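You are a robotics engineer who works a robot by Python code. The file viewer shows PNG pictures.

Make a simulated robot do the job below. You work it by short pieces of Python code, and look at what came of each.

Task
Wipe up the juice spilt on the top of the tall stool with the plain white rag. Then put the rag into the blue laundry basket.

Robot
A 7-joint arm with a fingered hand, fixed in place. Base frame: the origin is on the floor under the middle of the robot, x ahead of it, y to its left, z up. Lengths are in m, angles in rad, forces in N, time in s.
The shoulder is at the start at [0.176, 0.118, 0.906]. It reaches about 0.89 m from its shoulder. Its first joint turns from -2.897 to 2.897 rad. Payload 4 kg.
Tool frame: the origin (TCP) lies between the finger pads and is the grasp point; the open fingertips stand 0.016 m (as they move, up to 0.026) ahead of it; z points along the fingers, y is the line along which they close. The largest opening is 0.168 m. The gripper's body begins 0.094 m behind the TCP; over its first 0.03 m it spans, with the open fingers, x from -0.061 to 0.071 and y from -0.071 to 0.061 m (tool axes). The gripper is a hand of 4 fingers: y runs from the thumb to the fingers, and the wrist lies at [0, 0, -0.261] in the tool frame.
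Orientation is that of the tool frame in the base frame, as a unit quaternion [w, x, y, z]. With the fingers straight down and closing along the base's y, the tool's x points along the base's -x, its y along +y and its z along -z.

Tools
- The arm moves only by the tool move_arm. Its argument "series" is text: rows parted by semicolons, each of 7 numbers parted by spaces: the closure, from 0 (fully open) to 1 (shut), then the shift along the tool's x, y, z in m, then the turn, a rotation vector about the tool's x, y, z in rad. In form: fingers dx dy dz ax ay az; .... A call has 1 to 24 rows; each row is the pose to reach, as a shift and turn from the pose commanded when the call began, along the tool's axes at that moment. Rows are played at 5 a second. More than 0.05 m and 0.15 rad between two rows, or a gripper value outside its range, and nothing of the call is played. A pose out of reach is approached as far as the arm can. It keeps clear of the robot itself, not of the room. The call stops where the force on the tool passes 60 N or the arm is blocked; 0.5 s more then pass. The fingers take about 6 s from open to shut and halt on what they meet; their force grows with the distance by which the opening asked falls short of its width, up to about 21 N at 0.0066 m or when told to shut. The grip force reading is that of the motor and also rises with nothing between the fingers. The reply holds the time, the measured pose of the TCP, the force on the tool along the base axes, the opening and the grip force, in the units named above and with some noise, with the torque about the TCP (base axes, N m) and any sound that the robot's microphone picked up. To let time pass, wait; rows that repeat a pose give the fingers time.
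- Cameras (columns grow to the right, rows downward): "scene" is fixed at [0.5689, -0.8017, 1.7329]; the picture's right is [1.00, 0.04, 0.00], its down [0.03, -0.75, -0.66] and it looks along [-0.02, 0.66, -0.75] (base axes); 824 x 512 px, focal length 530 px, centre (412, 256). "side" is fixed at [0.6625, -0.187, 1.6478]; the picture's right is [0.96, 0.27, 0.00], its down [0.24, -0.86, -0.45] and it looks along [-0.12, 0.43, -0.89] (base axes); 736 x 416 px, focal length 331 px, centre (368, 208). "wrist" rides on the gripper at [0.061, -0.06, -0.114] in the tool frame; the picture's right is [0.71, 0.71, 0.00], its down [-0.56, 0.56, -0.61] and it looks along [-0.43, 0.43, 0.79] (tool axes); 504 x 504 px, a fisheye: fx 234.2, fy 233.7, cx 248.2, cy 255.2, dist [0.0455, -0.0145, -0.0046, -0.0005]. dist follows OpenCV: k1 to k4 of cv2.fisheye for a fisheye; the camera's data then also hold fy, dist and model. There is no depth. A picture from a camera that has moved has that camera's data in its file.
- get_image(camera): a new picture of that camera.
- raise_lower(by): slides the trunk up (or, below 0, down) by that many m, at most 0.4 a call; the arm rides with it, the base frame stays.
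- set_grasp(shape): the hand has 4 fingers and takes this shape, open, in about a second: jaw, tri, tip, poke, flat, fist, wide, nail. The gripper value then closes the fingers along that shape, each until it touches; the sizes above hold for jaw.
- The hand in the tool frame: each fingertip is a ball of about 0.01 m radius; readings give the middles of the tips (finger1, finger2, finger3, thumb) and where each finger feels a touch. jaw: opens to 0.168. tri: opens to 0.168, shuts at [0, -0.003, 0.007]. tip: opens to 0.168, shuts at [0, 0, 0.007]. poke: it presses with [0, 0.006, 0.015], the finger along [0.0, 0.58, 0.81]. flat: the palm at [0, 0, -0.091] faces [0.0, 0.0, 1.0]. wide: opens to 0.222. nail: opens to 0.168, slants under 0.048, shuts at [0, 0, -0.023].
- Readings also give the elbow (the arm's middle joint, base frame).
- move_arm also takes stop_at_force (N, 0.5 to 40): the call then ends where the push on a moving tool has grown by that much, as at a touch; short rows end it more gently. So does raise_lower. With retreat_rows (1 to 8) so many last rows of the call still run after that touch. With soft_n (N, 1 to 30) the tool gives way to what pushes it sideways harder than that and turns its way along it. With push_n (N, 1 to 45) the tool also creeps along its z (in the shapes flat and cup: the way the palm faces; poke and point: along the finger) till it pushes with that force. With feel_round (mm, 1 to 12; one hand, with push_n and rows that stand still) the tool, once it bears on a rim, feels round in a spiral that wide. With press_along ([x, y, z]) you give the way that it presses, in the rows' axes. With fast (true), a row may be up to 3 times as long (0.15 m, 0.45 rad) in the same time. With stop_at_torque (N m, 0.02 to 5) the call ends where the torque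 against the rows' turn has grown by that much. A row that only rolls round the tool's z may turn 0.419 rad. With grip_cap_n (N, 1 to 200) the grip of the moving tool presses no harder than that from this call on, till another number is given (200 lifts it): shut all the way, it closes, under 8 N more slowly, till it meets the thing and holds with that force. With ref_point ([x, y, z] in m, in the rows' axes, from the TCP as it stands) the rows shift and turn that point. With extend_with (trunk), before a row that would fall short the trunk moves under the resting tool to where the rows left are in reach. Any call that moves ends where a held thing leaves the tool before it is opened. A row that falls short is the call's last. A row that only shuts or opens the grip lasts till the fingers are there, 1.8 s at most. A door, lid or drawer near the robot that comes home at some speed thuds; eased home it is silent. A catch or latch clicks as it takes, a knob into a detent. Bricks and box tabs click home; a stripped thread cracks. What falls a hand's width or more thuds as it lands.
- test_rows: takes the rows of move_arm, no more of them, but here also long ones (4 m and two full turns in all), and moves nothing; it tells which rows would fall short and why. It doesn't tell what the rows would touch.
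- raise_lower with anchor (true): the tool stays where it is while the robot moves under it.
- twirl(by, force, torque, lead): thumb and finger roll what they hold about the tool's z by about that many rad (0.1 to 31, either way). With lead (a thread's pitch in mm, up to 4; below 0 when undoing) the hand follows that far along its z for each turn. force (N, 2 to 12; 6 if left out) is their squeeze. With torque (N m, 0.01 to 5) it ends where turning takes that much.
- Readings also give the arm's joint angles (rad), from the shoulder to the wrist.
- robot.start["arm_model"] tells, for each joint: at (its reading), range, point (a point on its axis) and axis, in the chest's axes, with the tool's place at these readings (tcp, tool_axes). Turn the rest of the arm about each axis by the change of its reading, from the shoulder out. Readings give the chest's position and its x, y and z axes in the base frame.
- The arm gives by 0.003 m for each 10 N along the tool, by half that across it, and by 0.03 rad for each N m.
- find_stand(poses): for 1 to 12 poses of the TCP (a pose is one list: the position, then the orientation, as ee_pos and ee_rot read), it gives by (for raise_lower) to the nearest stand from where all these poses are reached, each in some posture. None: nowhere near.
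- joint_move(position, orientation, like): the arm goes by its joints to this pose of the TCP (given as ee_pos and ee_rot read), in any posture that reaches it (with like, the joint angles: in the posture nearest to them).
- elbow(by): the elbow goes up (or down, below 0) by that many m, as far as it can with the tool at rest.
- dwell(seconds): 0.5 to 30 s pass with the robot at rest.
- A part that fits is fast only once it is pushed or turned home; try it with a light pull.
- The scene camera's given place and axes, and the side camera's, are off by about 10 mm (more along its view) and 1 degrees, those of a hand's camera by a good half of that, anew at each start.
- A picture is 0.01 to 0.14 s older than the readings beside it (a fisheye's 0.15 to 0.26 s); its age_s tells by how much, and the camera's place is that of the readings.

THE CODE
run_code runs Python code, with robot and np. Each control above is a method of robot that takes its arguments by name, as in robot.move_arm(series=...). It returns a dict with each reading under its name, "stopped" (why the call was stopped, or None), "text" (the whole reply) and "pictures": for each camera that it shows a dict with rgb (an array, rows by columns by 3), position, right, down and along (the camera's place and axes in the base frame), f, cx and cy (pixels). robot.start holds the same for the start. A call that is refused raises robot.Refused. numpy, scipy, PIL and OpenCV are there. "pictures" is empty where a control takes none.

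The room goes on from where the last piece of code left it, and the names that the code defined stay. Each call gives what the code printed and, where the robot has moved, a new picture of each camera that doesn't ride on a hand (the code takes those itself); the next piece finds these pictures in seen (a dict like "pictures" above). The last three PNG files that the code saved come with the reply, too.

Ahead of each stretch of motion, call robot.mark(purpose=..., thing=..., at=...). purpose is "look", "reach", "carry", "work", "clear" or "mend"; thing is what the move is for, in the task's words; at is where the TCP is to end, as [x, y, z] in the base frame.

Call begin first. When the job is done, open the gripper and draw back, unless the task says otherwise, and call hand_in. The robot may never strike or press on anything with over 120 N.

Request:
begin()

```text
The code runs in /workdir/runs/start0.
clock: 0.0
ee_pos: [0.1675, 0.4253, 0.8581]
ee_rot: [-0.001, -0.001, 1.0, 0.001]
wrist_force: [-0.2, 0.2, -0.3]
ft_torque: [0.01, 0.01, 0.03]
opening: 0.1679
grasp_force: 0.0
shape: jaw
fingertips: [[0.093, -0.0002, 0.0075], [0.0003, 0.0932, 0.0064], [-0.0933, 0.0001, 0.0071], [0.0001, -0.0925, 0.0071]]
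joint angles: [-0.792, -0.806, 0.045, 2.107, 0.0, 0.988, 0.028]
elbow: [0.1752, 0.1667, 1.2469]
trunk travel left (down, up): [-0.47, 0.12]
chest position: [-0.0003, 0.0004, 0.9861]
chest axes: [[1.0, 0.0004, 0.0], [-0.0004, 1.0, -0.0002], [0.0, 0.0002, 1.0]]
at 0 s; pictures: scene, side
```

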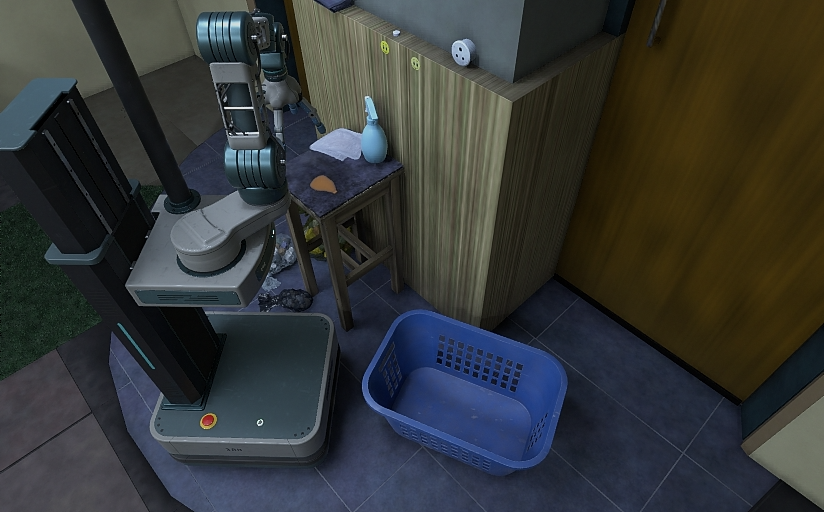

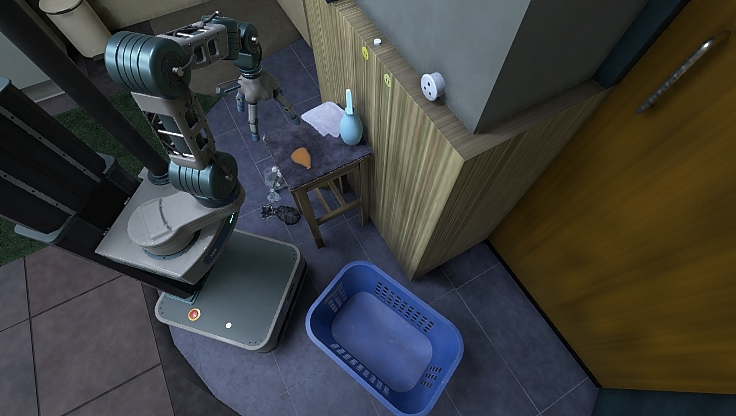

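```python
from PIL import Image
import cv2, json
print({k:v for k,v in robot.start.items() if k not in ('pictures','text')})
P0=robot.start['pictures']
for k,v in P0.items(): print(k,{a:b for a,b in v.items() if a!='rgb'})
w=robot.get_image(camera='wrist'); W0=w['pictures']['wrist']
print({a:b for a,b in W0.items() if a!='rgb'})
def crop(p,box,s,name):
    im=Image.fromarray(p['rgb']).crop(box); im=im.resize((im.width*s,im.height*s),Image.BICUBIC); im.save(name)
crop(P0['scene'],(270,80,420,230),6,'a.png')
crop(P0['side'],(245,70,395,220),6,'b.png')
crop(W0,(0,0,504,504),2,'c.png')
```

```text
{'stopped': None, 'clock': 0.0, 'ee_pos': [0.1675, 0.4253, 0.8581], 'ee_rot': [-0.001, -0.001, 1.0, 0.001], 'wrist_force': [-0.2, 0.2, -0.3], 'ft_torque': [0.01, 0.01, 0.03], 'opening': 0.1679, 'grasp_force': 0.0, 'shape': 'jaw', 'fingertips': [[0.093, -0.0002, 0.0075], [0.0003, 0.0932, 0.0064], [-0.0933, 0.0001, 0.0071], [0.0001, -0.0925, 0.0071]], 'joint angles': [-0.792, -0.806, 0.045, 2.107, 0.0, 0.988, 0.028], 'elbow': [0.1752, 0.1667, 1.2469], 'trunk travel left (down, up)': [-0.47, 0.12], 'chest position': [-0.0003, 0.0004, 0.9861], 'chest axes': [[1.0, 0.0004, 0.0], [-0.0004, 1.0, -0.0002], [0.0, 0.0002, 1.0]], 'arm_model': {'at': [-0.79308, -0.80617, 0.04608, 2.10731, 0.00017, 0.98821, 0.02775], 'range': [[-2.86234, 2.86234], [-2.35619, 2.35619], [-1.46608, 2.05949], [0.03491, 2.56563], [-1.46608, 1.46608], [-2.00713, 2.00713], [-3.00197, 3.00197]], 'point': [[0.06, -0.0002, -0.1597], [0.1765, 0.1181, -0.0797], [0.1765, 0.1181, 0.0001], [0.1751, 0.166, 0.2604], [0.1696, 0.3623, 0.1741], [0.1678, 0.4249, 0.1329], [0.1678, 0.4249, 0.0629]], 'axis': [[0.0, 0.0002, -1.0], [0.0, 0.0002, -1.0], [-0.9996, -0.0284, 0.0], [-0.9996, -0.0284, 0.0], [0.0156, -0.5498, -0.8351], [-0.9996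, -0.0283, -0.0001], [0.0, 0.0002, -1.0]], 'slides': [False, False, False, False, False, False, False], 'tcp': [0.1678, 0.4249, -0.1279], 'tool_axes': [[-1.0, -0.0005, 0.0], [-0.0005, 1.0, 0.0002], [0.0, 0.0002, -1.0]]}}
scene {'position': array([ 0.5689, -0.8017,  1.7329]), 'right': array([0.9994, 0.0354, 0.    ]), 'down': array([ 0.0267, -0.7534, -0.657 ]), 'along': array([-0.0233,  0.6566, -0.7539]), 'f': 529.6, 'cx': 412.0, 'cy': 256.0, 'age_s': 0.083}
wrist {'position': array([0.1077, 0.3636, 0.9704]), 'right': array([-7.082e-01,  7.060e-01, -6.000e-04]), 'down': array([0.5577, 0.5599, 0.6128]), 'along': array([ 0.4331,  0.4337, -0.7902]), 'f': 234.2, 'cx': 248.2, 'cy': 255.2, 'fy': 233.7, 'dist': array([ 0.0455, -0.0145, -0.0046, -0.0005]), 'model': 'fisheye', 'age_s': 0.184}
side {'position': array([ 0.6625, -0.187 ,  1.6478]), 'right': array([0.9626, 0.271 , 0.    ]), 'down': array([ 0.242 , -0.8595, -0.4502]), 'along': array([-0.122 ,  0.4333, -0.8929]), 'f': 331.2, 'cx': 368.0, 'cy': 208.0, 'age_s': 0.075}
{'position': array([0.1077, 0.3636, 0.9704]), 'right': array([-7.082e-01,  7.060e-01, -6.000e-04]), 'down': array([0.5577, 0.5599, 0.6128]), 'along': array([ 0.4331,  0.4337, -0.7902]), 'f': 234.2, 'cx': 248.2, 'cy': 255.2, 'fy': 233.7, 'dist': array([ 0.0455, -0.0145, -0.0046, -0.0005]), 'model': 'fisheye', 'age_s': 0.184}
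at 0 s; pictures: a.png, b.png, c.png
```

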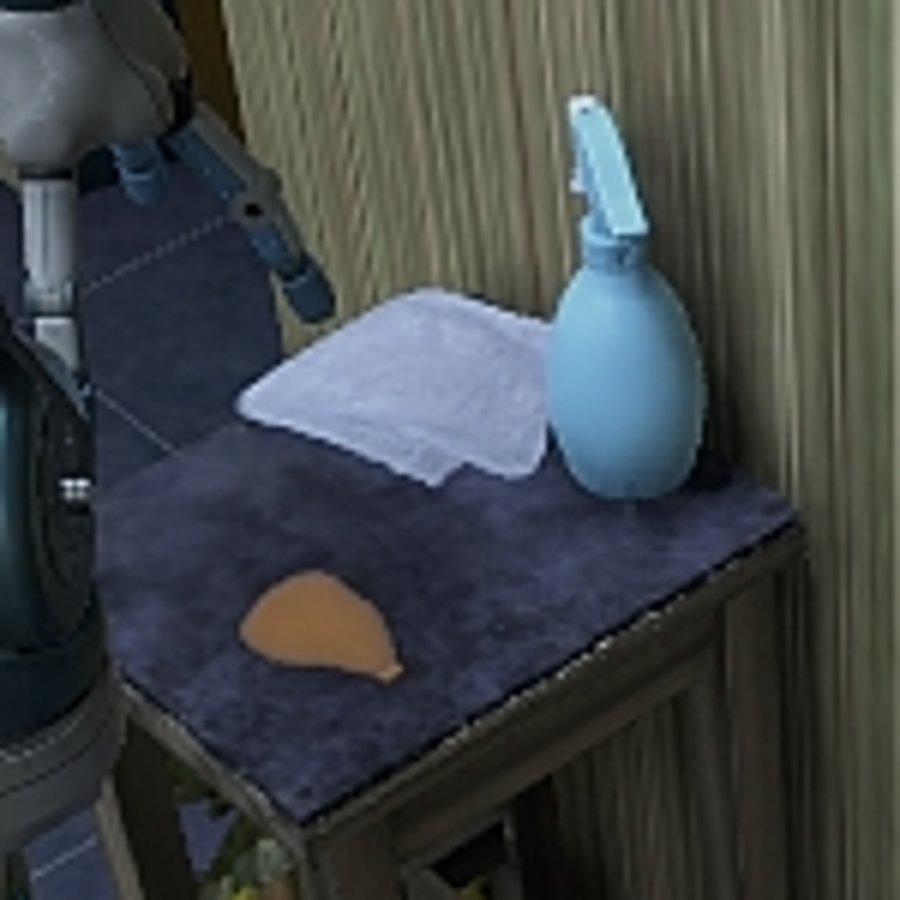

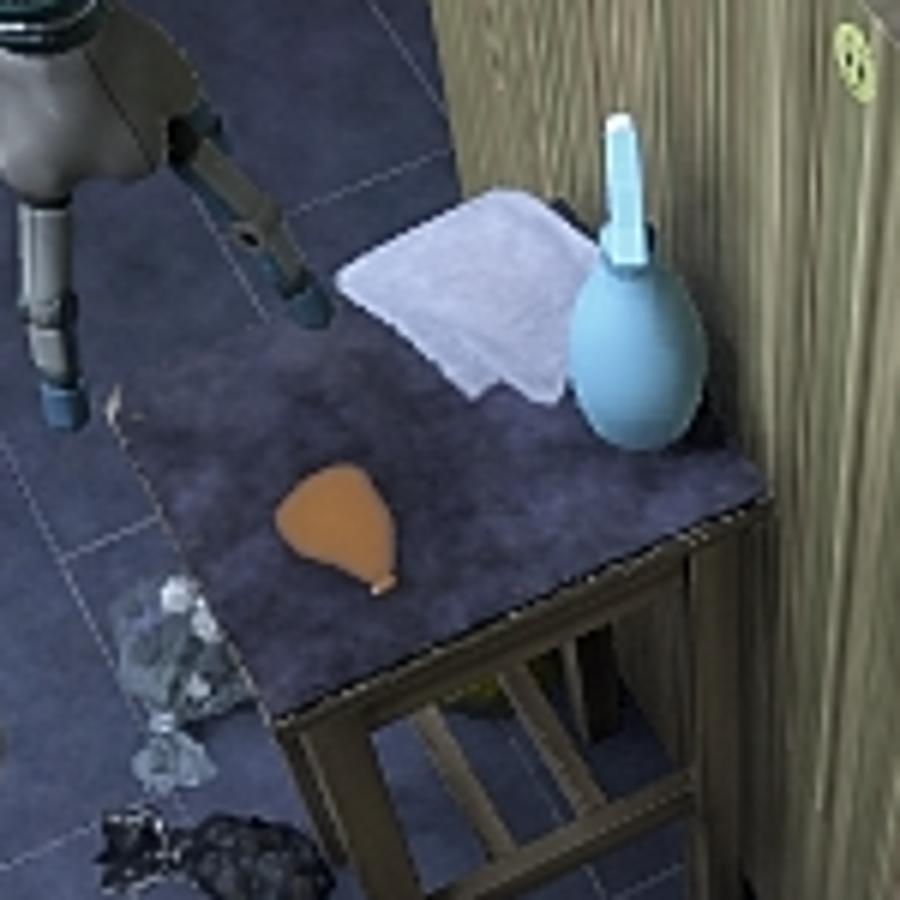

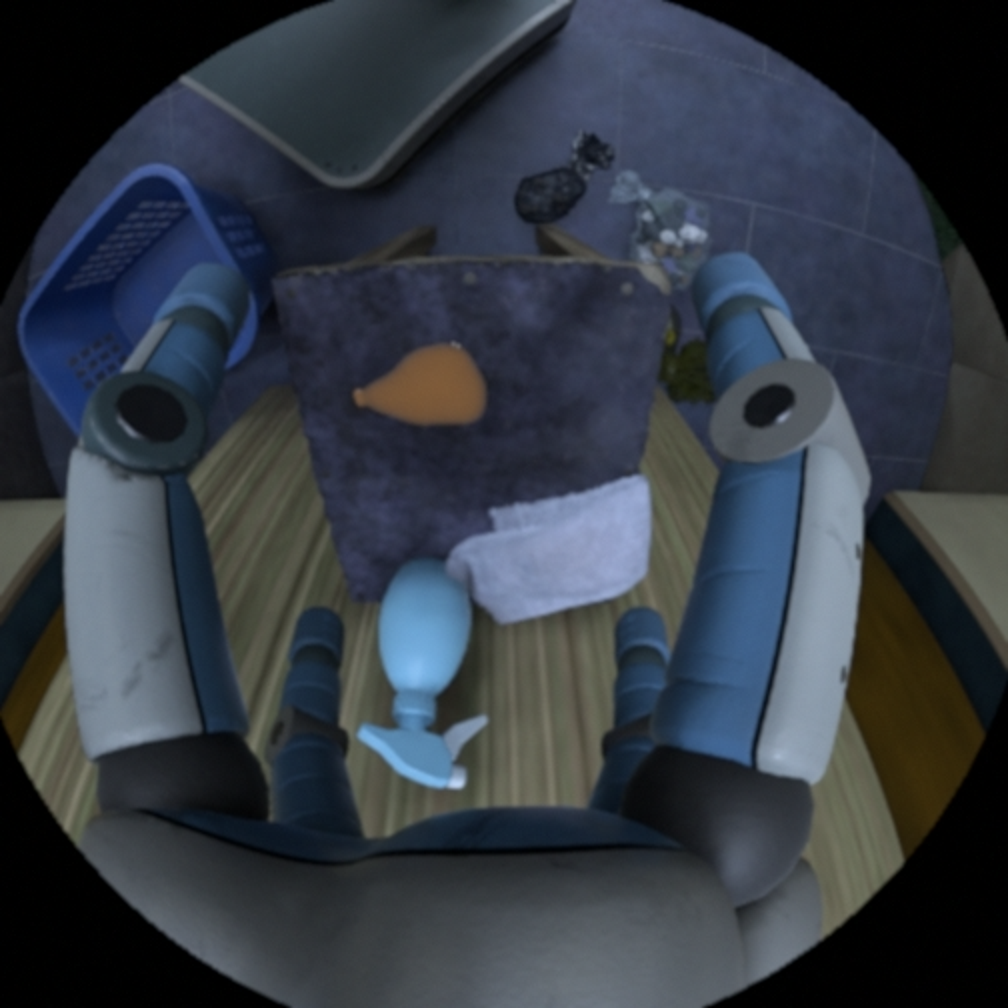

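```python
def ray(p,u,v):
    if p.get('model')=='fisheye':
        K=np.array([[p['f'],0,p['cx']],[0,p['fy'],p['cy']],[0,0,1]])
        x=(u-p['cx'])/p['f']; y=(v-p['cy'])/p['fy']; rd=np.hypot(x,y); th=rd; k=p['dist']
        for _ in range(20):
            f=th*(1+k[0]*th**2+k[1]*th**4+k[2]*th**6+k[3]*th**8)-rd
            df=1+3*k[0]*th**2+5*k[1]*th**4+7*k[2]*th**6+9*k[3]*th**8
            th-=f/df
        c=np.array([x/rd*np.sin(th),y/rd*np.sin(th),np.cos(th)])
    else:
        c=np.array([(u-p['cx'])/p['f'],(v-p['cy'])/p['f'],1.]); c/=np.linalg.norm(c)
    d=c[0]*np.array(p['right'])+c[1]*np.array(p['down'])+c[2]*np.array(p['along'])
    return np.array(p['position']),d/np.linalg.norm(d)
def proj(p,X):
    X=np.atleast_2d(X)-np.array(p['position'])
    c=np.stack([X@np.array(p['right']),X@np.array(p['down']),X@np.array(p['along'])],-1)
    if p.get('model')=='fisheye':
        r=np.hypot(c[:,0],c[:,1])+1e-12; th=np.arctan2(r,c[:,2]); k=p['dist']
        rd=th*(1+k[0]*th**2+k[1]*th**4+k[2]*th**6+k[3]*th**8)
        return np.stack([p['cx']+p['f']*rd*c[:,0]/r,p['cy']+p['fy']*rd*c[:,1]/r],-1)
    return np.stack([p['cx']+p['f']*c[:,0]/c[:,2],p['cy']+p['f']*c[:,1]/c[:,2]],-1)
def tri(obs):
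    A=np.zeros((3,3));b=np.zeros(3);R=[ray(*o) for o in obs]
    for o,d in R:
        M=np.eye(3)-np.outer(d,d);A+=M;b+=M@o
    X=np.linalg.solve(A,b)
    return X.round(4),[round(float(np.linalg.norm(np.cross(X-o,d))),4) for o,d in R]
def onz(p,u,v,z):
    o,d=ray(p,u,v); return (o+d*(z-o[2])/d[2]).round(4)
S=P0['scene'];D=P0['side']
a=lambda x,y:(S,270+x/6-.5,80+y/6-.5)
b=lambda x,y:(D,245+x/6-.5,70+y/6-.5)
c=lambda x,y:(W0,x/2-.5,y/2-.5)
pts={'juice tip':[a(392,675),b(384,587),c(359,398)],
'near corner':[a(303,825),b(277,720),c(274,276)],
'right corner':[a(803,515),b(770,490),c(353,600)],
'left corner':[b(112,400),c(672,275)],
'rag left':[a(237,406),b(335,280),c(645,477)],
'rag notch tip':[a(435,486),b(472,399),c(492,510)],
'nozzle':[a(582,100),b(620,120),c(465,778)],
'bottle tail':[a(632,234),b(630,264),c(360,730)],
}
for k,v in pts.items(): print(k,tri(v), tri(v[-2:]))
print(tri([a(312,297),b(312,308)]), 'finger3', [0.1675+.0933,.4253,.851])
print(proj(S,[0.1675+.0933,.4253,.851]),a(312,297)[1:],proj(D,[0.1675+.0933,.4253,.851]),b(312,308)[1:],proj(D,[0.1675,.4253-.0925,.851]),b(66,408)[1:])
print(proj(W0,[[0.1675+.0933,.4253,.851],[0.1675-.0933,.4253,.851],[0.1675,.4253+.093,.851],[0.1675,.4253-.093,.851]])*2)
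crop(W0,(120,110,350,400),4,'c.png')
```

```text
juice tip (array([0.2836, 0.3913, 0.6512]), [0.0089, 0.0075, 0.0041]) (array([0.278 , 0.39  , 0.6577]), [0.0023, 0.0023])
near corner (array([0.2532, 0.287 , 0.6485]), [0.0097, 0.0078, 0.0072]) (array([0.2476, 0.2875, 0.6553]), [0.0045, 0.0045])
right corner (array([0.486 , 0.5237, 0.648 ]), [0.0083, 0.0079, 0.0069]) (array([0.4796, 0.5211, 0.6509]), [0.0054, 0.0054])
left corner (array([0.0563, 0.4839, 0.6441]), [0.0032, 0.0032]) (array([0.0563, 0.4839, 0.6441]), [0.0032, 0.0032])
rag left (array([0.1712, 0.6039, 0.6536]), [0.008, 0.008, 0.0048]) (array([0.1679, 0.5988, 0.661 ]), [0.0046, 0.0046])
rag notch tip (array([0.2881, 0.5385, 0.6523]), [0.0082, 0.0074, 0.0048]) (array([0.2829, 0.535 , 0.6578]), [0.0037, 0.0037])
nozzle (array([0.3767, 0.6016, 0.8459]), [0.0056, 0.0068, 0.0054]) (array([0.3724, 0.599 , 0.8466]), [0.005, 0.005])
bottle tail (array([0.4062, 0.5217, 0.8246]), [0.0064, 0.0076, 0.0045]) (array([0.4007, 0.5197, 0.8265]), [0.0045, 0.0045])
(array([0.2699, 0.4188, 0.8618]), [0.0063, 0.0063]) finger3 [0.26080000000000003, 0.4253, 0.851]
[[317.21142361 129.39996038]] (321.5, 129.0) [[296.72726899 122.51400382]] (296.5, 120.83333333333334) [[256.51695773 138.96236163]] (255.5, 137.5)
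[[342.25910999 621.40563535]
 [747.89912892 296.88696777]
 [655.37141319 621.30267793]
 [254.51335616 295.40192112]]
at 0 s; pictures: c.png
```

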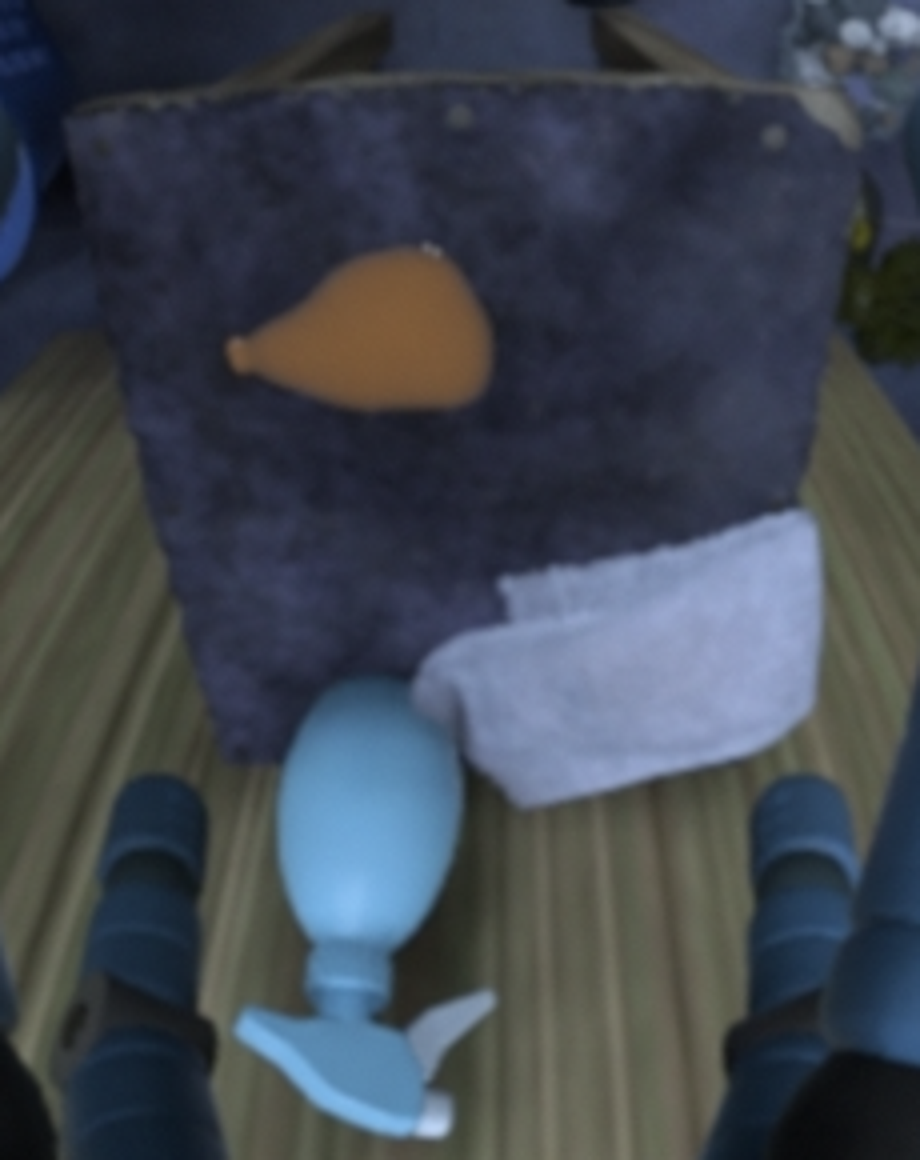

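```python
from PIL import ImageDraw
def ortho(p,z,x0=0.0,x1=0.56,y0=0.24,y1=0.80,res=0.0007):
    xs=np.arange(x0,x1,res); ys=np.arange(y1,y0,-res)
    X,Y=np.meshgrid(xs,ys); uv=proj(p,np.stack([X.ravel(),Y.ravel(),np.full(X.size,z)],-1)).astype(np.float32)
    im=cv2.remap(np.ascontiguousarray(p['rgb']),uv[:,0].reshape(X.shape),uv[:,1].reshape(X.shape),cv2.INTER_CUBIC)
    im=Image.fromarray(im); d=ImageDraw.Draw(im,'RGBA')
    for x in np.arange(np.ceil(x0*20)/20,x1,0.05):
        d.line([((x-x0)/res,0),((x-x0)/res,im.height)],fill=(255,255,0,60)); d.text(((x-x0)/res+2,2),'%.2f'%x)
    for y in np.arange(np.ceil(y0*20)/20,y1,0.05):
        d.line([(0,(y1-y)/res),(im.width,(y1-y)/res)],fill=(255,255,0,60)); d.text((2,(y1-y)/res+2),'%.2f'%y)
    return im
ortho(W0,0.652).save('a.png');ortho(D,0.652).save('b.png');ortho(S,0.652).save('c.png')
# wall & basket
print('wall top corner',tri([(S,513,101),(D,465,160)]),'wall bottom corner',tri([(S,482,331),(D,413,280)]))
print('wall top', tri([(S,415.5,63.5),(D,387.5,80)]),tri([(S,384.5,47),(D,365,52.5)]),tri([(S,396,32),(D,377,41)]),tri([(S,461,52),(D,430,87)]))
```

```text
wall top corner (array([0.7574, 0.2714, 1.0514]), [0.005, 0.005]) wall bottom corner (array([0.7678, 0.2404, 0.145 ]), [0.0124, 0.0124])
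wall top (array([0.528 , 0.4942, 1.0182]), [0.0047, 0.0047]) (array([0.441 , 0.5806, 1.0177]), [0.0044, 0.0044]) (array([0.4738, 0.5817, 1.0594]), [0.0039, 0.0039]) (array([0.6421, 0.4266, 1.0865]), [0.003, 0.003])
at 0 s; pictures: a.png, b.png, c.png
```

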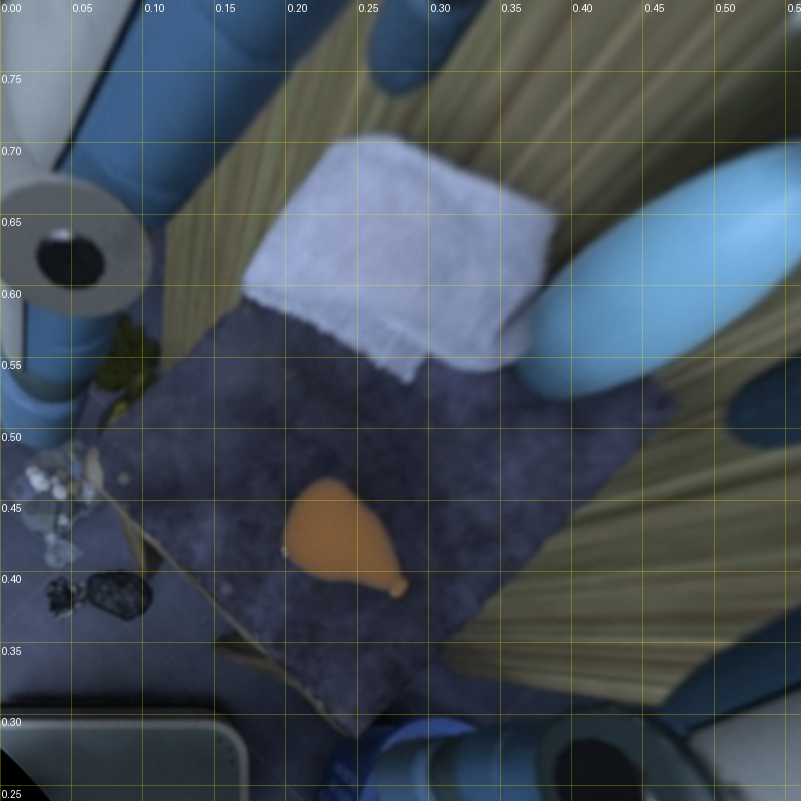

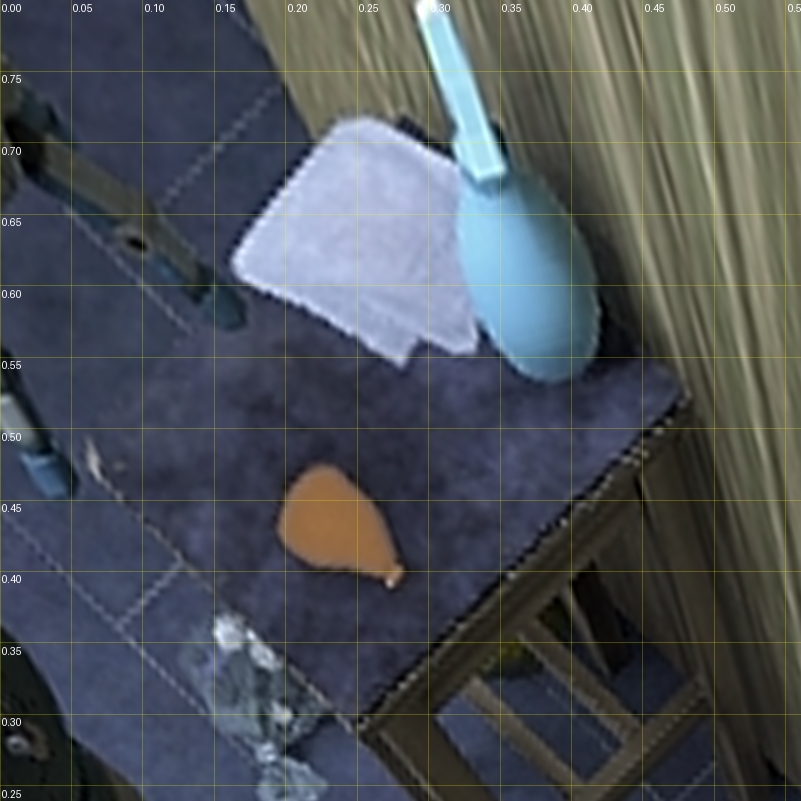

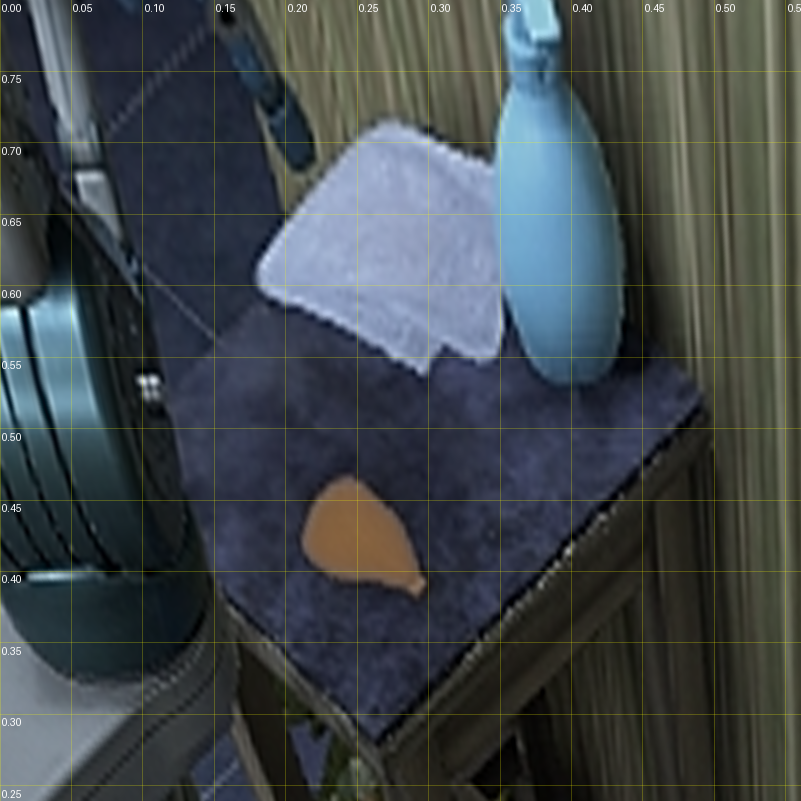

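```python
def avg(cam,n=6):
    ps=[robot.get_image(camera=cam)['pictures'][cam] for _ in range(n)]
    p=dict(ps[-1]); p['rgb']=np.mean([q['rgb'].astype(float) for q in ps],0).round().astype(np.uint8)
    for k in ('position','right','down','along'): p[k]=np.mean([q[k] for q in ps],0)
    return p
S0=avg('scene');D0=avg('side');W0a=avg('wrist')
print(W0a['position'],robot.get_image(camera='side').get('clock'))
print('bottle',tri([a(626,385),b(638,355),c(425,618)]),tri([b(638,355),c(425,618)]))
crop(S0,(340,290,590,490),4,'a.png')
crop(D0,(285,245,485,416),5,'b.png')
im=Image.fromarray(W0a['rgb']).crop((210,225,340,325)).resize((1170,900),Image.BICUBIC)
x=np.array(im).astype(float); x=np.clip((x-80)*2.2,0,255).astype(np.uint8); Image.fromarray(x).save('c.png')
```

```text
[0.1077 0.3636 0.9704] None
bottle (array([0.3928, 0.5584, 0.7037]), [0.0074, 0.0075, 0.0071]) (array([0.3875, 0.5555, 0.706 ]), [0.0058, 0.0058])
at 0 s; pictures: a.png, b.png, c.png
```

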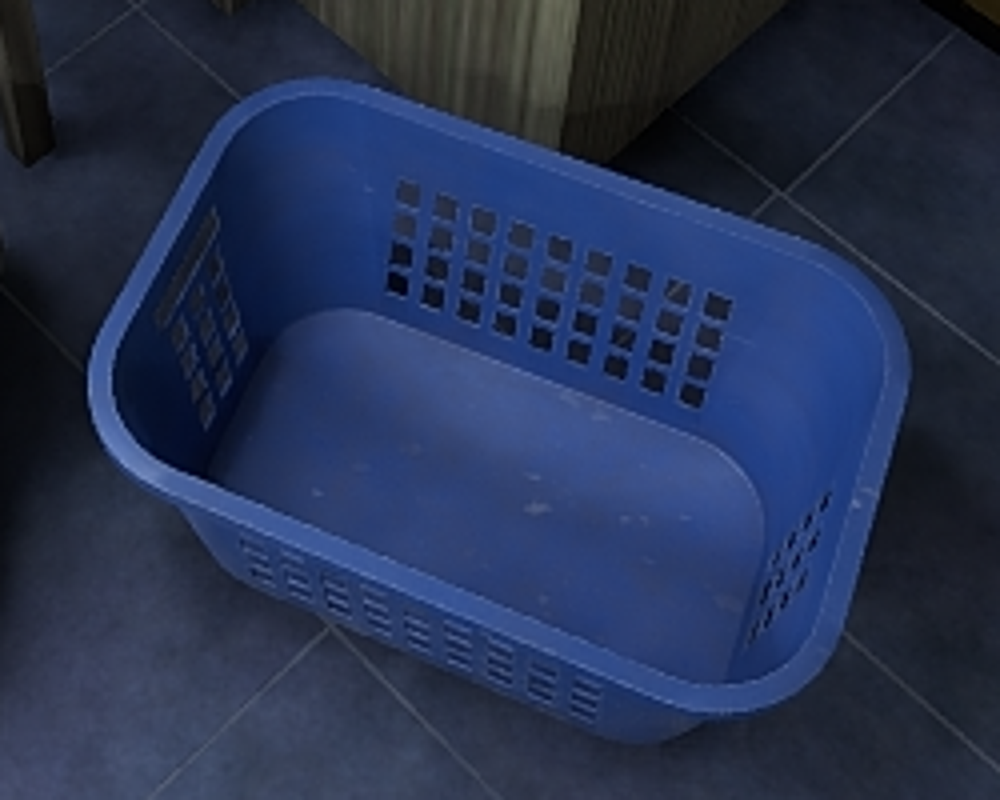

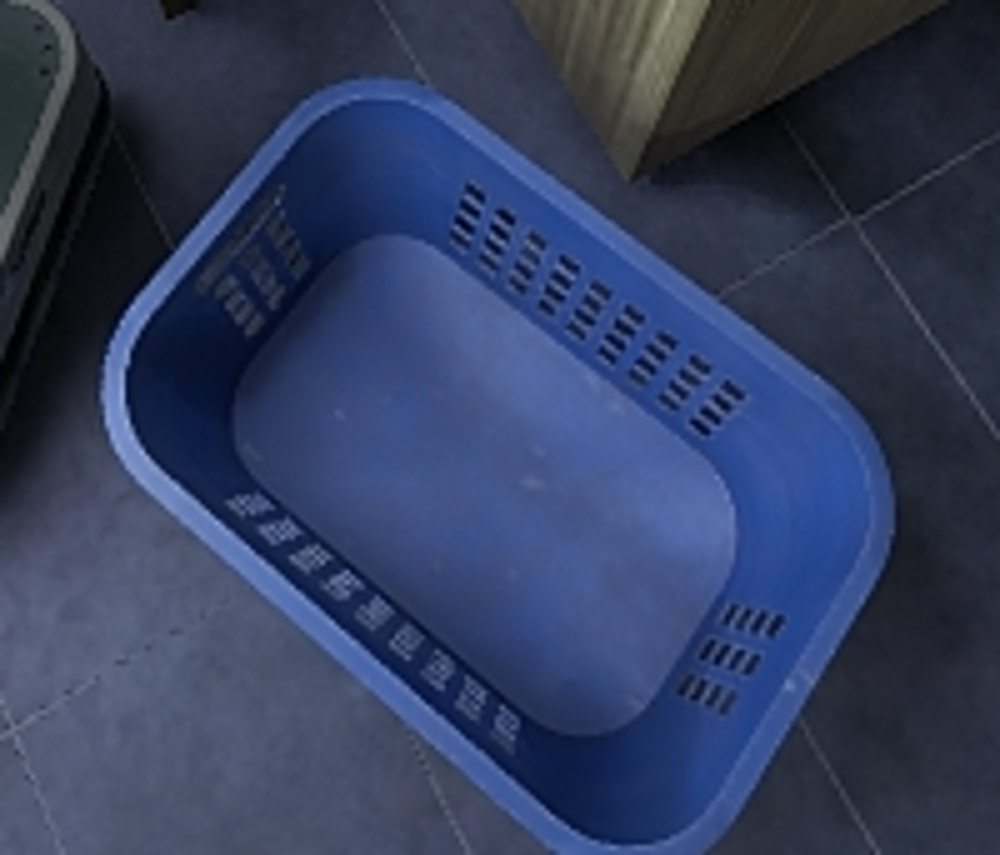

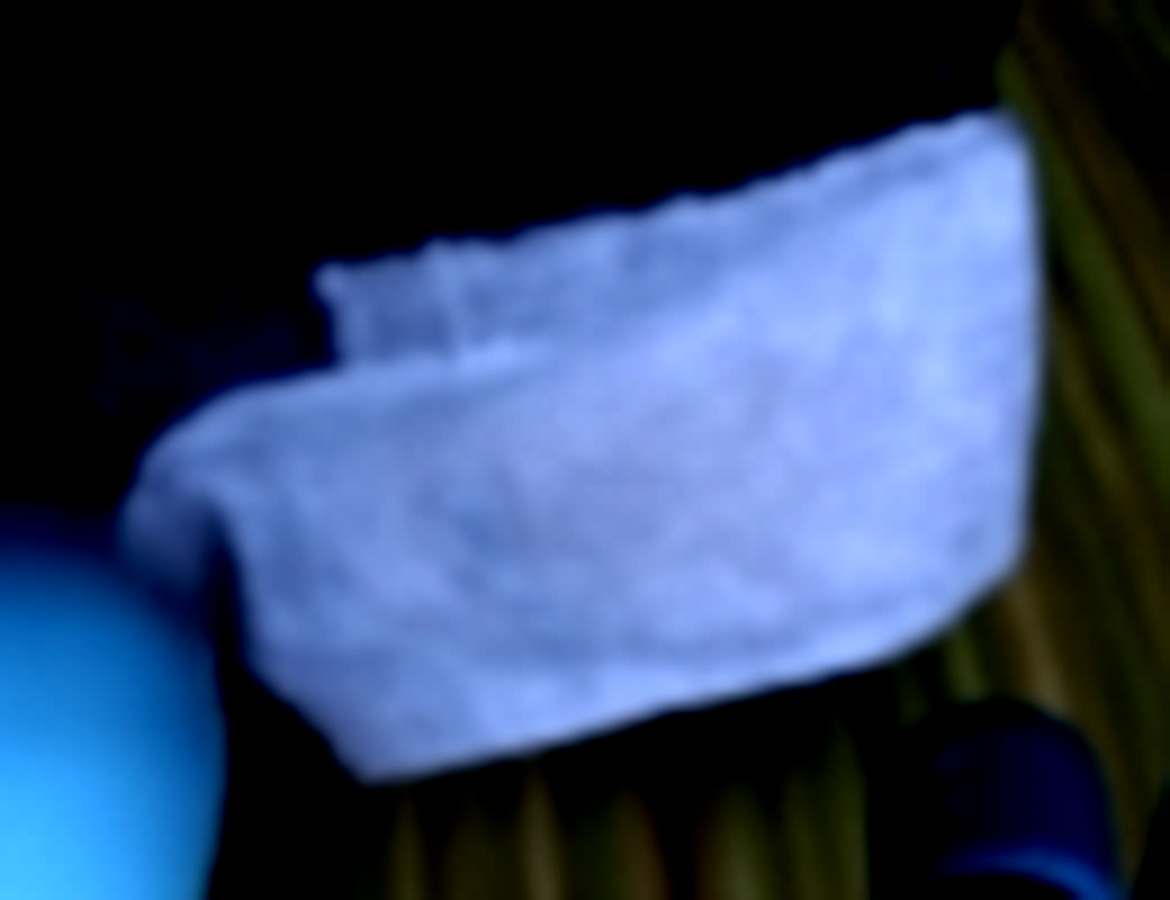

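```python
from scipy.spatial.transform import Rotation as Rot, Slerp
from scipy.optimize import least_squares
sa=lambda x,y:('S',340+x/4-.5,290+y/4-.5); sb=lambda x,y:('D',285+x/5-.5,245+y/5-.5)
A=lambda x,y:('S',)+a(x,y)[1:]; B=lambda x,y:('D',)+b(x,y)[1:]; C=lambda x,y:('W',)+c(x,y)[1:]
obs={'juice tip':[A(392,675),B(384,587),C(359,398)],
'near corner':[A(303,825),B(277,720),C(274,276)],
'right corner':[A(803,515),B(770,490),C(353,600)],
'left corner':[B(112,400),C(672,275)],
'rag notch tip':[A(435,486),B(472,399),C(492,510)],
'nozzle':[A(582,104),B(620,124),C(462,778)],
'bottle tail':[A(632,234),B(630,264),C(360,730)],
'bottle':[A(626,385),B(638,355),C(425,618)],
'tile1':[sa(780,193),sb(852,220)],'tile2':[sa(137,3),sb(0,0)][:1],
'spot':[sa(537,509),sb(532,484)],'spot2':[sa(318,493),sb(339,414)],
'rim':[sa(858,503),sb(790,686)],'hole':[sa(717,305),sb(733,391)],'hole2':[sa(408,192),sb(473,190)],
'smile1':[('S',415.5,63.5),('D',387.5,80)],'smile2':[('S',384.5,47),('D',365,52.5)],'wallc':[('S',513,101),('D',465,160)],
'leg':[sa(28,167),sb(167,20)],
'f3':[A(312,297),B(312,308),C(320,625)],'th':[B(66,408),C(220,292)],'f2':[A(143,180),C(640,625)],'f1':[C(730,286)]}
del obs['tile2']
known={'f3':[0.1675+.0933,.4253,.851],'f1':[0.1675-.0933,.4253,.851],'f2':[0.1675,.4253+.093,.851],'th':[0.1675,.4253-.093,.851]}
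cams={'S':S0,'D':D0,'W':W0a}
def adj(p,e):
    q=dict(p);R=Rot.from_rotvec(e[3:]);q['position']=np.array(p['position'])+e[:3]
    for k in('right','down','along'):q[k]=R.apply(p[k])
    return q
names=list(obs)
X0=np.array([known[n] if n in known else tri([(cams[o[0]],o[1],o[2]) for o in obs[n]])[0] for n in names])
def res(x):
    cs={k:adj(cams[k],x[6*i:6*i+6]) for i,k in enumerate('SDW')};X=x[18:].reshape(-1,3);r=[]
    r+=list(x[:18]/np.array(([.008]*3+[.012]*3)*2+[.005]*3+[.007]*3))
    for n,P in zip(names,X):
        for o in obs[n]: r+=list((proj(cs[o[0]],P)[0]-o[1:])/((2.5 if n in known else 1) if o[0]=='W' else .6))
        if n in known: r+=list((P-known[n])/.0015)
        if n in('tile1','leg'): r.append(P[2]/.002)
    return np.array(r)
sol=least_squares(res,np.r_[np.zeros(18),X0.ravel()],loss='soft_l1')
print(sol.cost,sol.x[:18].reshape(3,6).round(4))
for n,P in zip(names,sol.x[18:].reshape(-1,3)):print(n,P.round(4))
E={k:sol.x[6*i:6*i+6] for i,k in enumerate('SDW')}
Sc=adj(S0,E['S']);Dc=adj(D0,E['D'])
zr=sol.x[18:].reshape(-1,3)[names.index('rim')][2]
ortho(Dc,zr,0.1,1.1,-0.5,0.5,0.00125).save('a.png')
ortho(adj(W0a,E['W']),0.655).save('b.png')
```

```text
6.178472817646634 [[-0.0032  0.0008  0.0026 -0.0048  0.0123 -0.0032]
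 [ 0.0019 -0.0015 -0.0023 -0.0014 -0.0017  0.0012]
 [-0.0035  0.0074 -0.0037  0.0037  0.0003  0.0028]]
juice tip [0.2779 0.3969 0.6422]
near corner [0.247  0.291  0.6391]
right corner [0.4813 0.5295 0.6392]
left corner [0.0467 0.4983 0.6168]
rag notch tip [0.2822 0.5445 0.6443]
nozzle [0.3719 0.6036 0.8398]
bottle tail [0.401  0.527  0.8178]
bottle [0.3874 0.5638 0.6963]
tile1 [9.762e-01 2.953e-01 1.000e-04]
spot [ 0.7305 -0.0287  0.0061]
spot2 [ 0.5426 -0.0187  0.005 ]
rim [ 0.9361 -0.1372  0.2731]
hole [0.8683 0.0706 0.1846]
hole2 [0.6154 0.1768 0.1776]
smile1 [0.5237 0.5049 1.0053]
smile2 [0.4355 0.5929 1.0048]
wallc [0.7558 0.2754 1.0416]
leg [2.547e-01 3.072e-01 1.000e-04]
f3 [0.2617 0.4255 0.851 ]
th [0.1674 0.3319 0.851 ]
f2 [0.1672 0.5182 0.8512]
f1 [0.0742 0.4252 0.851 ]
at 0 s; pictures: a.png, b.png
```

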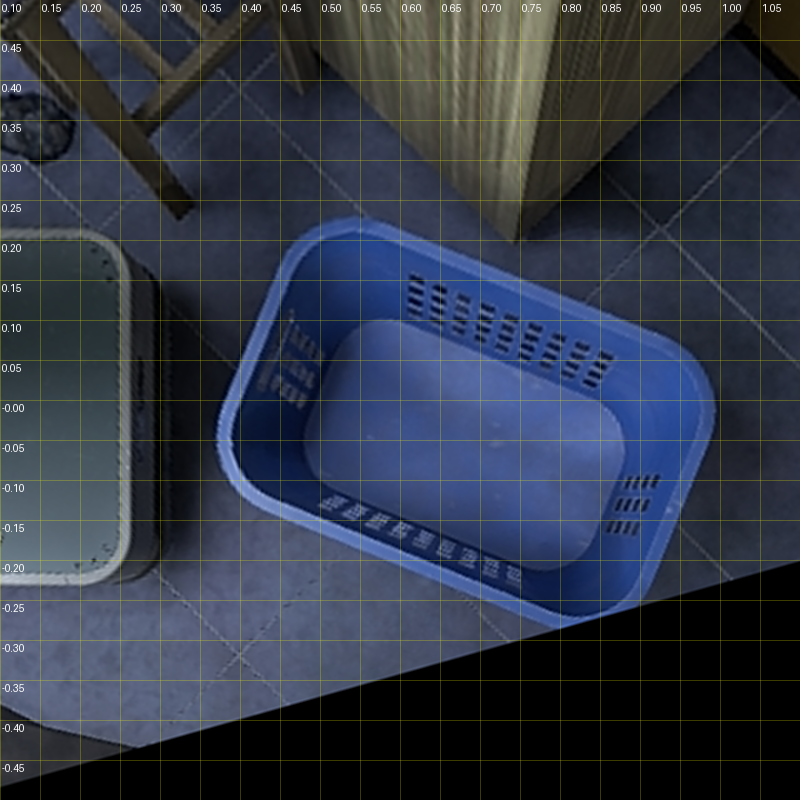

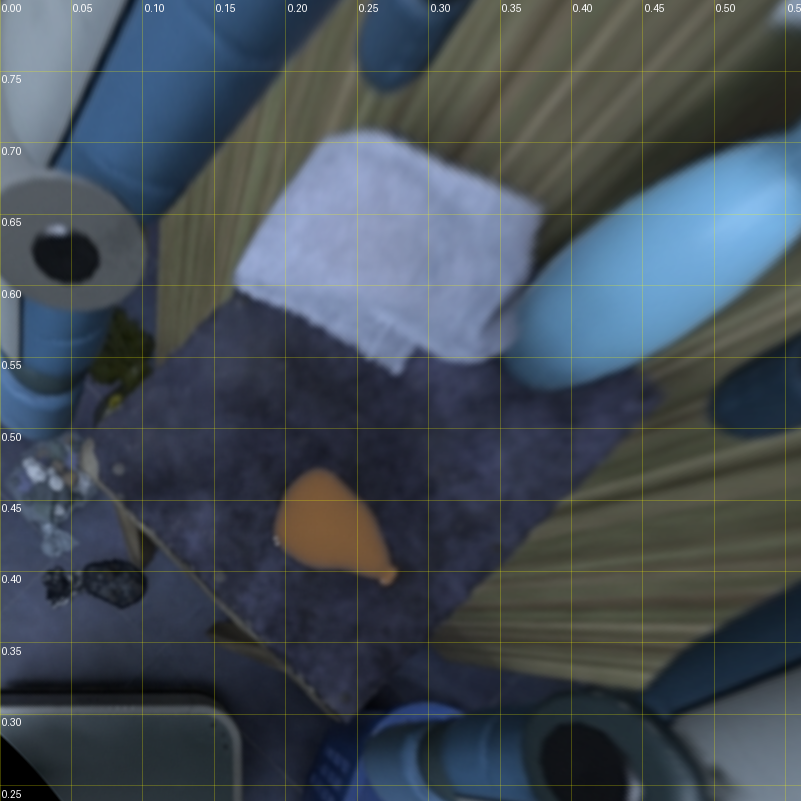

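```python
last=dict(robot.start)
def Rq(q): return Rot.from_quat([q[1],q[2],q[3],q[0]])
def qR(R): q=R.as_quat(); return [q[3],q[0],q[1],q[2]]
Rdown=Rot.from_matrix(np.diag([-1,1,-1.]))
def Ry(deg): return Rot.from_euler('z',deg,degrees=True)*Rdown
def rows(ps,Rs,gs,p0,R0):
    out=[]
    for p,R,g in zip(ps,Rs,gs):
        d=R0.inv().apply(np.array(p)-p0); r=(R0.inv()*R).as_rotvec()
        out.append('%.3f %.4f %.4f %.4f %.4f %.4f %.4f'%(g,*d,*r))
    return '; '.join(out)
def show(r):
    global last; last=r
    print(r['text'])
sm=lambda t:t*t*(3-2*t)
p0=np.array([0.1677,0.4251,0.8581]);R0=Ry(0)
p1=np.array([0.258,0.613,0.735]);n=20
t=np.arange(1,n+1)/n;s=sm(t)
pc=np.array([0.20,0.57,0.83])
ps=[(1-u)**2*p0+2*u*(1-u)*pc+u*u*p1 for u in s]
ser=rows(ps,[Ry(15*u) for u in s],np.minimum(0.52,np.arange(1,n+1)*0.034),p0,R0)
print(robot.test_rows(series=ser)['text'])
for pz in ([[.265,.62,.65]+qR(Ry(15))],[[.28,.36,.655]+qR(Ry(15)),[.17,.42,.655]+qR(Ry(15))],[[.65,-.02,.2]+qR(Ry(-60))],[[.65,-.02,.15]+qR(Ry(-60))]):
    print(robot.find_stand(poses=pz)['text'])
```

```text
every row is in reach
fingertips at the last pose, as now bent (base frame): [[0.168, 0.589, 0.728], [0.234, 0.703, 0.728], [0.348, 0.637, 0.728], [0.282, 0.523, 0.728]]
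by: 0.0
by: 0.0
by: -0.4
by: -0.4
at 0 s; pictures: scene, side
```

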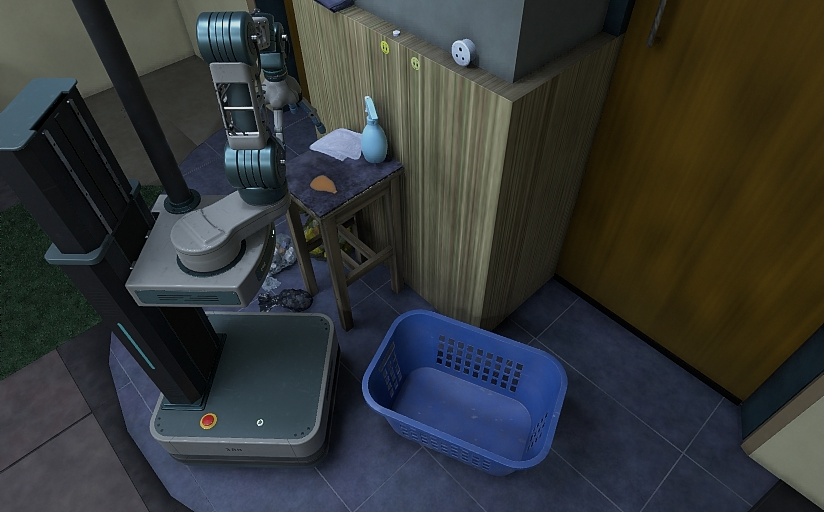

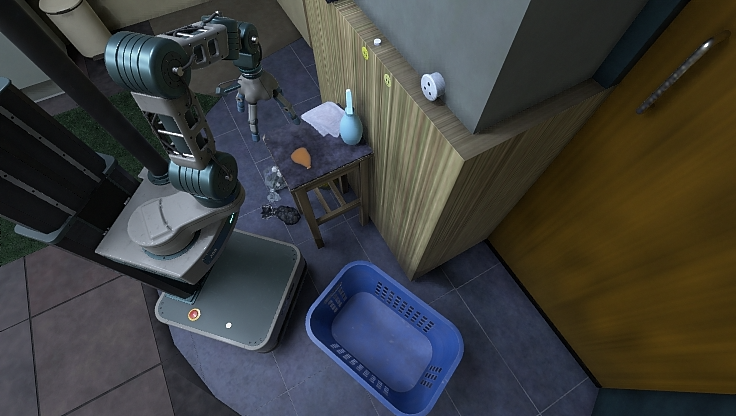

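```python
robot.mark(purpose='reach',thing='plain white rag',at=[0.265,0.62,0.665])
show(robot.move_arm(series=ser))
pc_=p1.copy();Rc=Ry(15)
W1=avg('wrist',3);crop(W1,(0,0,504,504),2,'a.png')
ortho(adj(W1,E['W']),0.65,0.1,0.5,0.42,0.8,0.0005).save('b.png')
crop(avg('side',3),(260,10,420,180),6,'c.png')
```

```text
clock: 4.3
ee_pos: [0.2591, 0.6141, 0.7344]
ee_rot: [0.0, -0.128, 0.992, -0.001]
wrist_force: [-0.5, 0.3, -0.2]
ft_torque: [-0.02, 0.03, 0.0]
opening: 0.0801
grasp_force: 0.0
shape: jaw
fingertips: [[0.0506, 0.0, 0.0063], [0.0001, 0.0499, 0.0077], [-0.0512, 0.0008, 0.0073], [0.0003, -0.05, 0.0068]]
joint angles: [-0.925, -0.445, 0.915, 1.218, 0.0, 1.009, -0.459]
elbow: [0.2055, 0.3572, 1.1162]
joints allow a turn about the tool's z of: [3.665, -2.618]
trunk travel left (down, up): [-0.47, 0.12]
chest position: [-0.0003, 0.0006, 0.9861]
chest axes: [[1.0, 0.0, 0.0], [0.0, 1.0, -0.0004], [0.0, 0.0004, 1.0]]
at 4 s; pictures: scene, side, a.png, b.png, c.png
```

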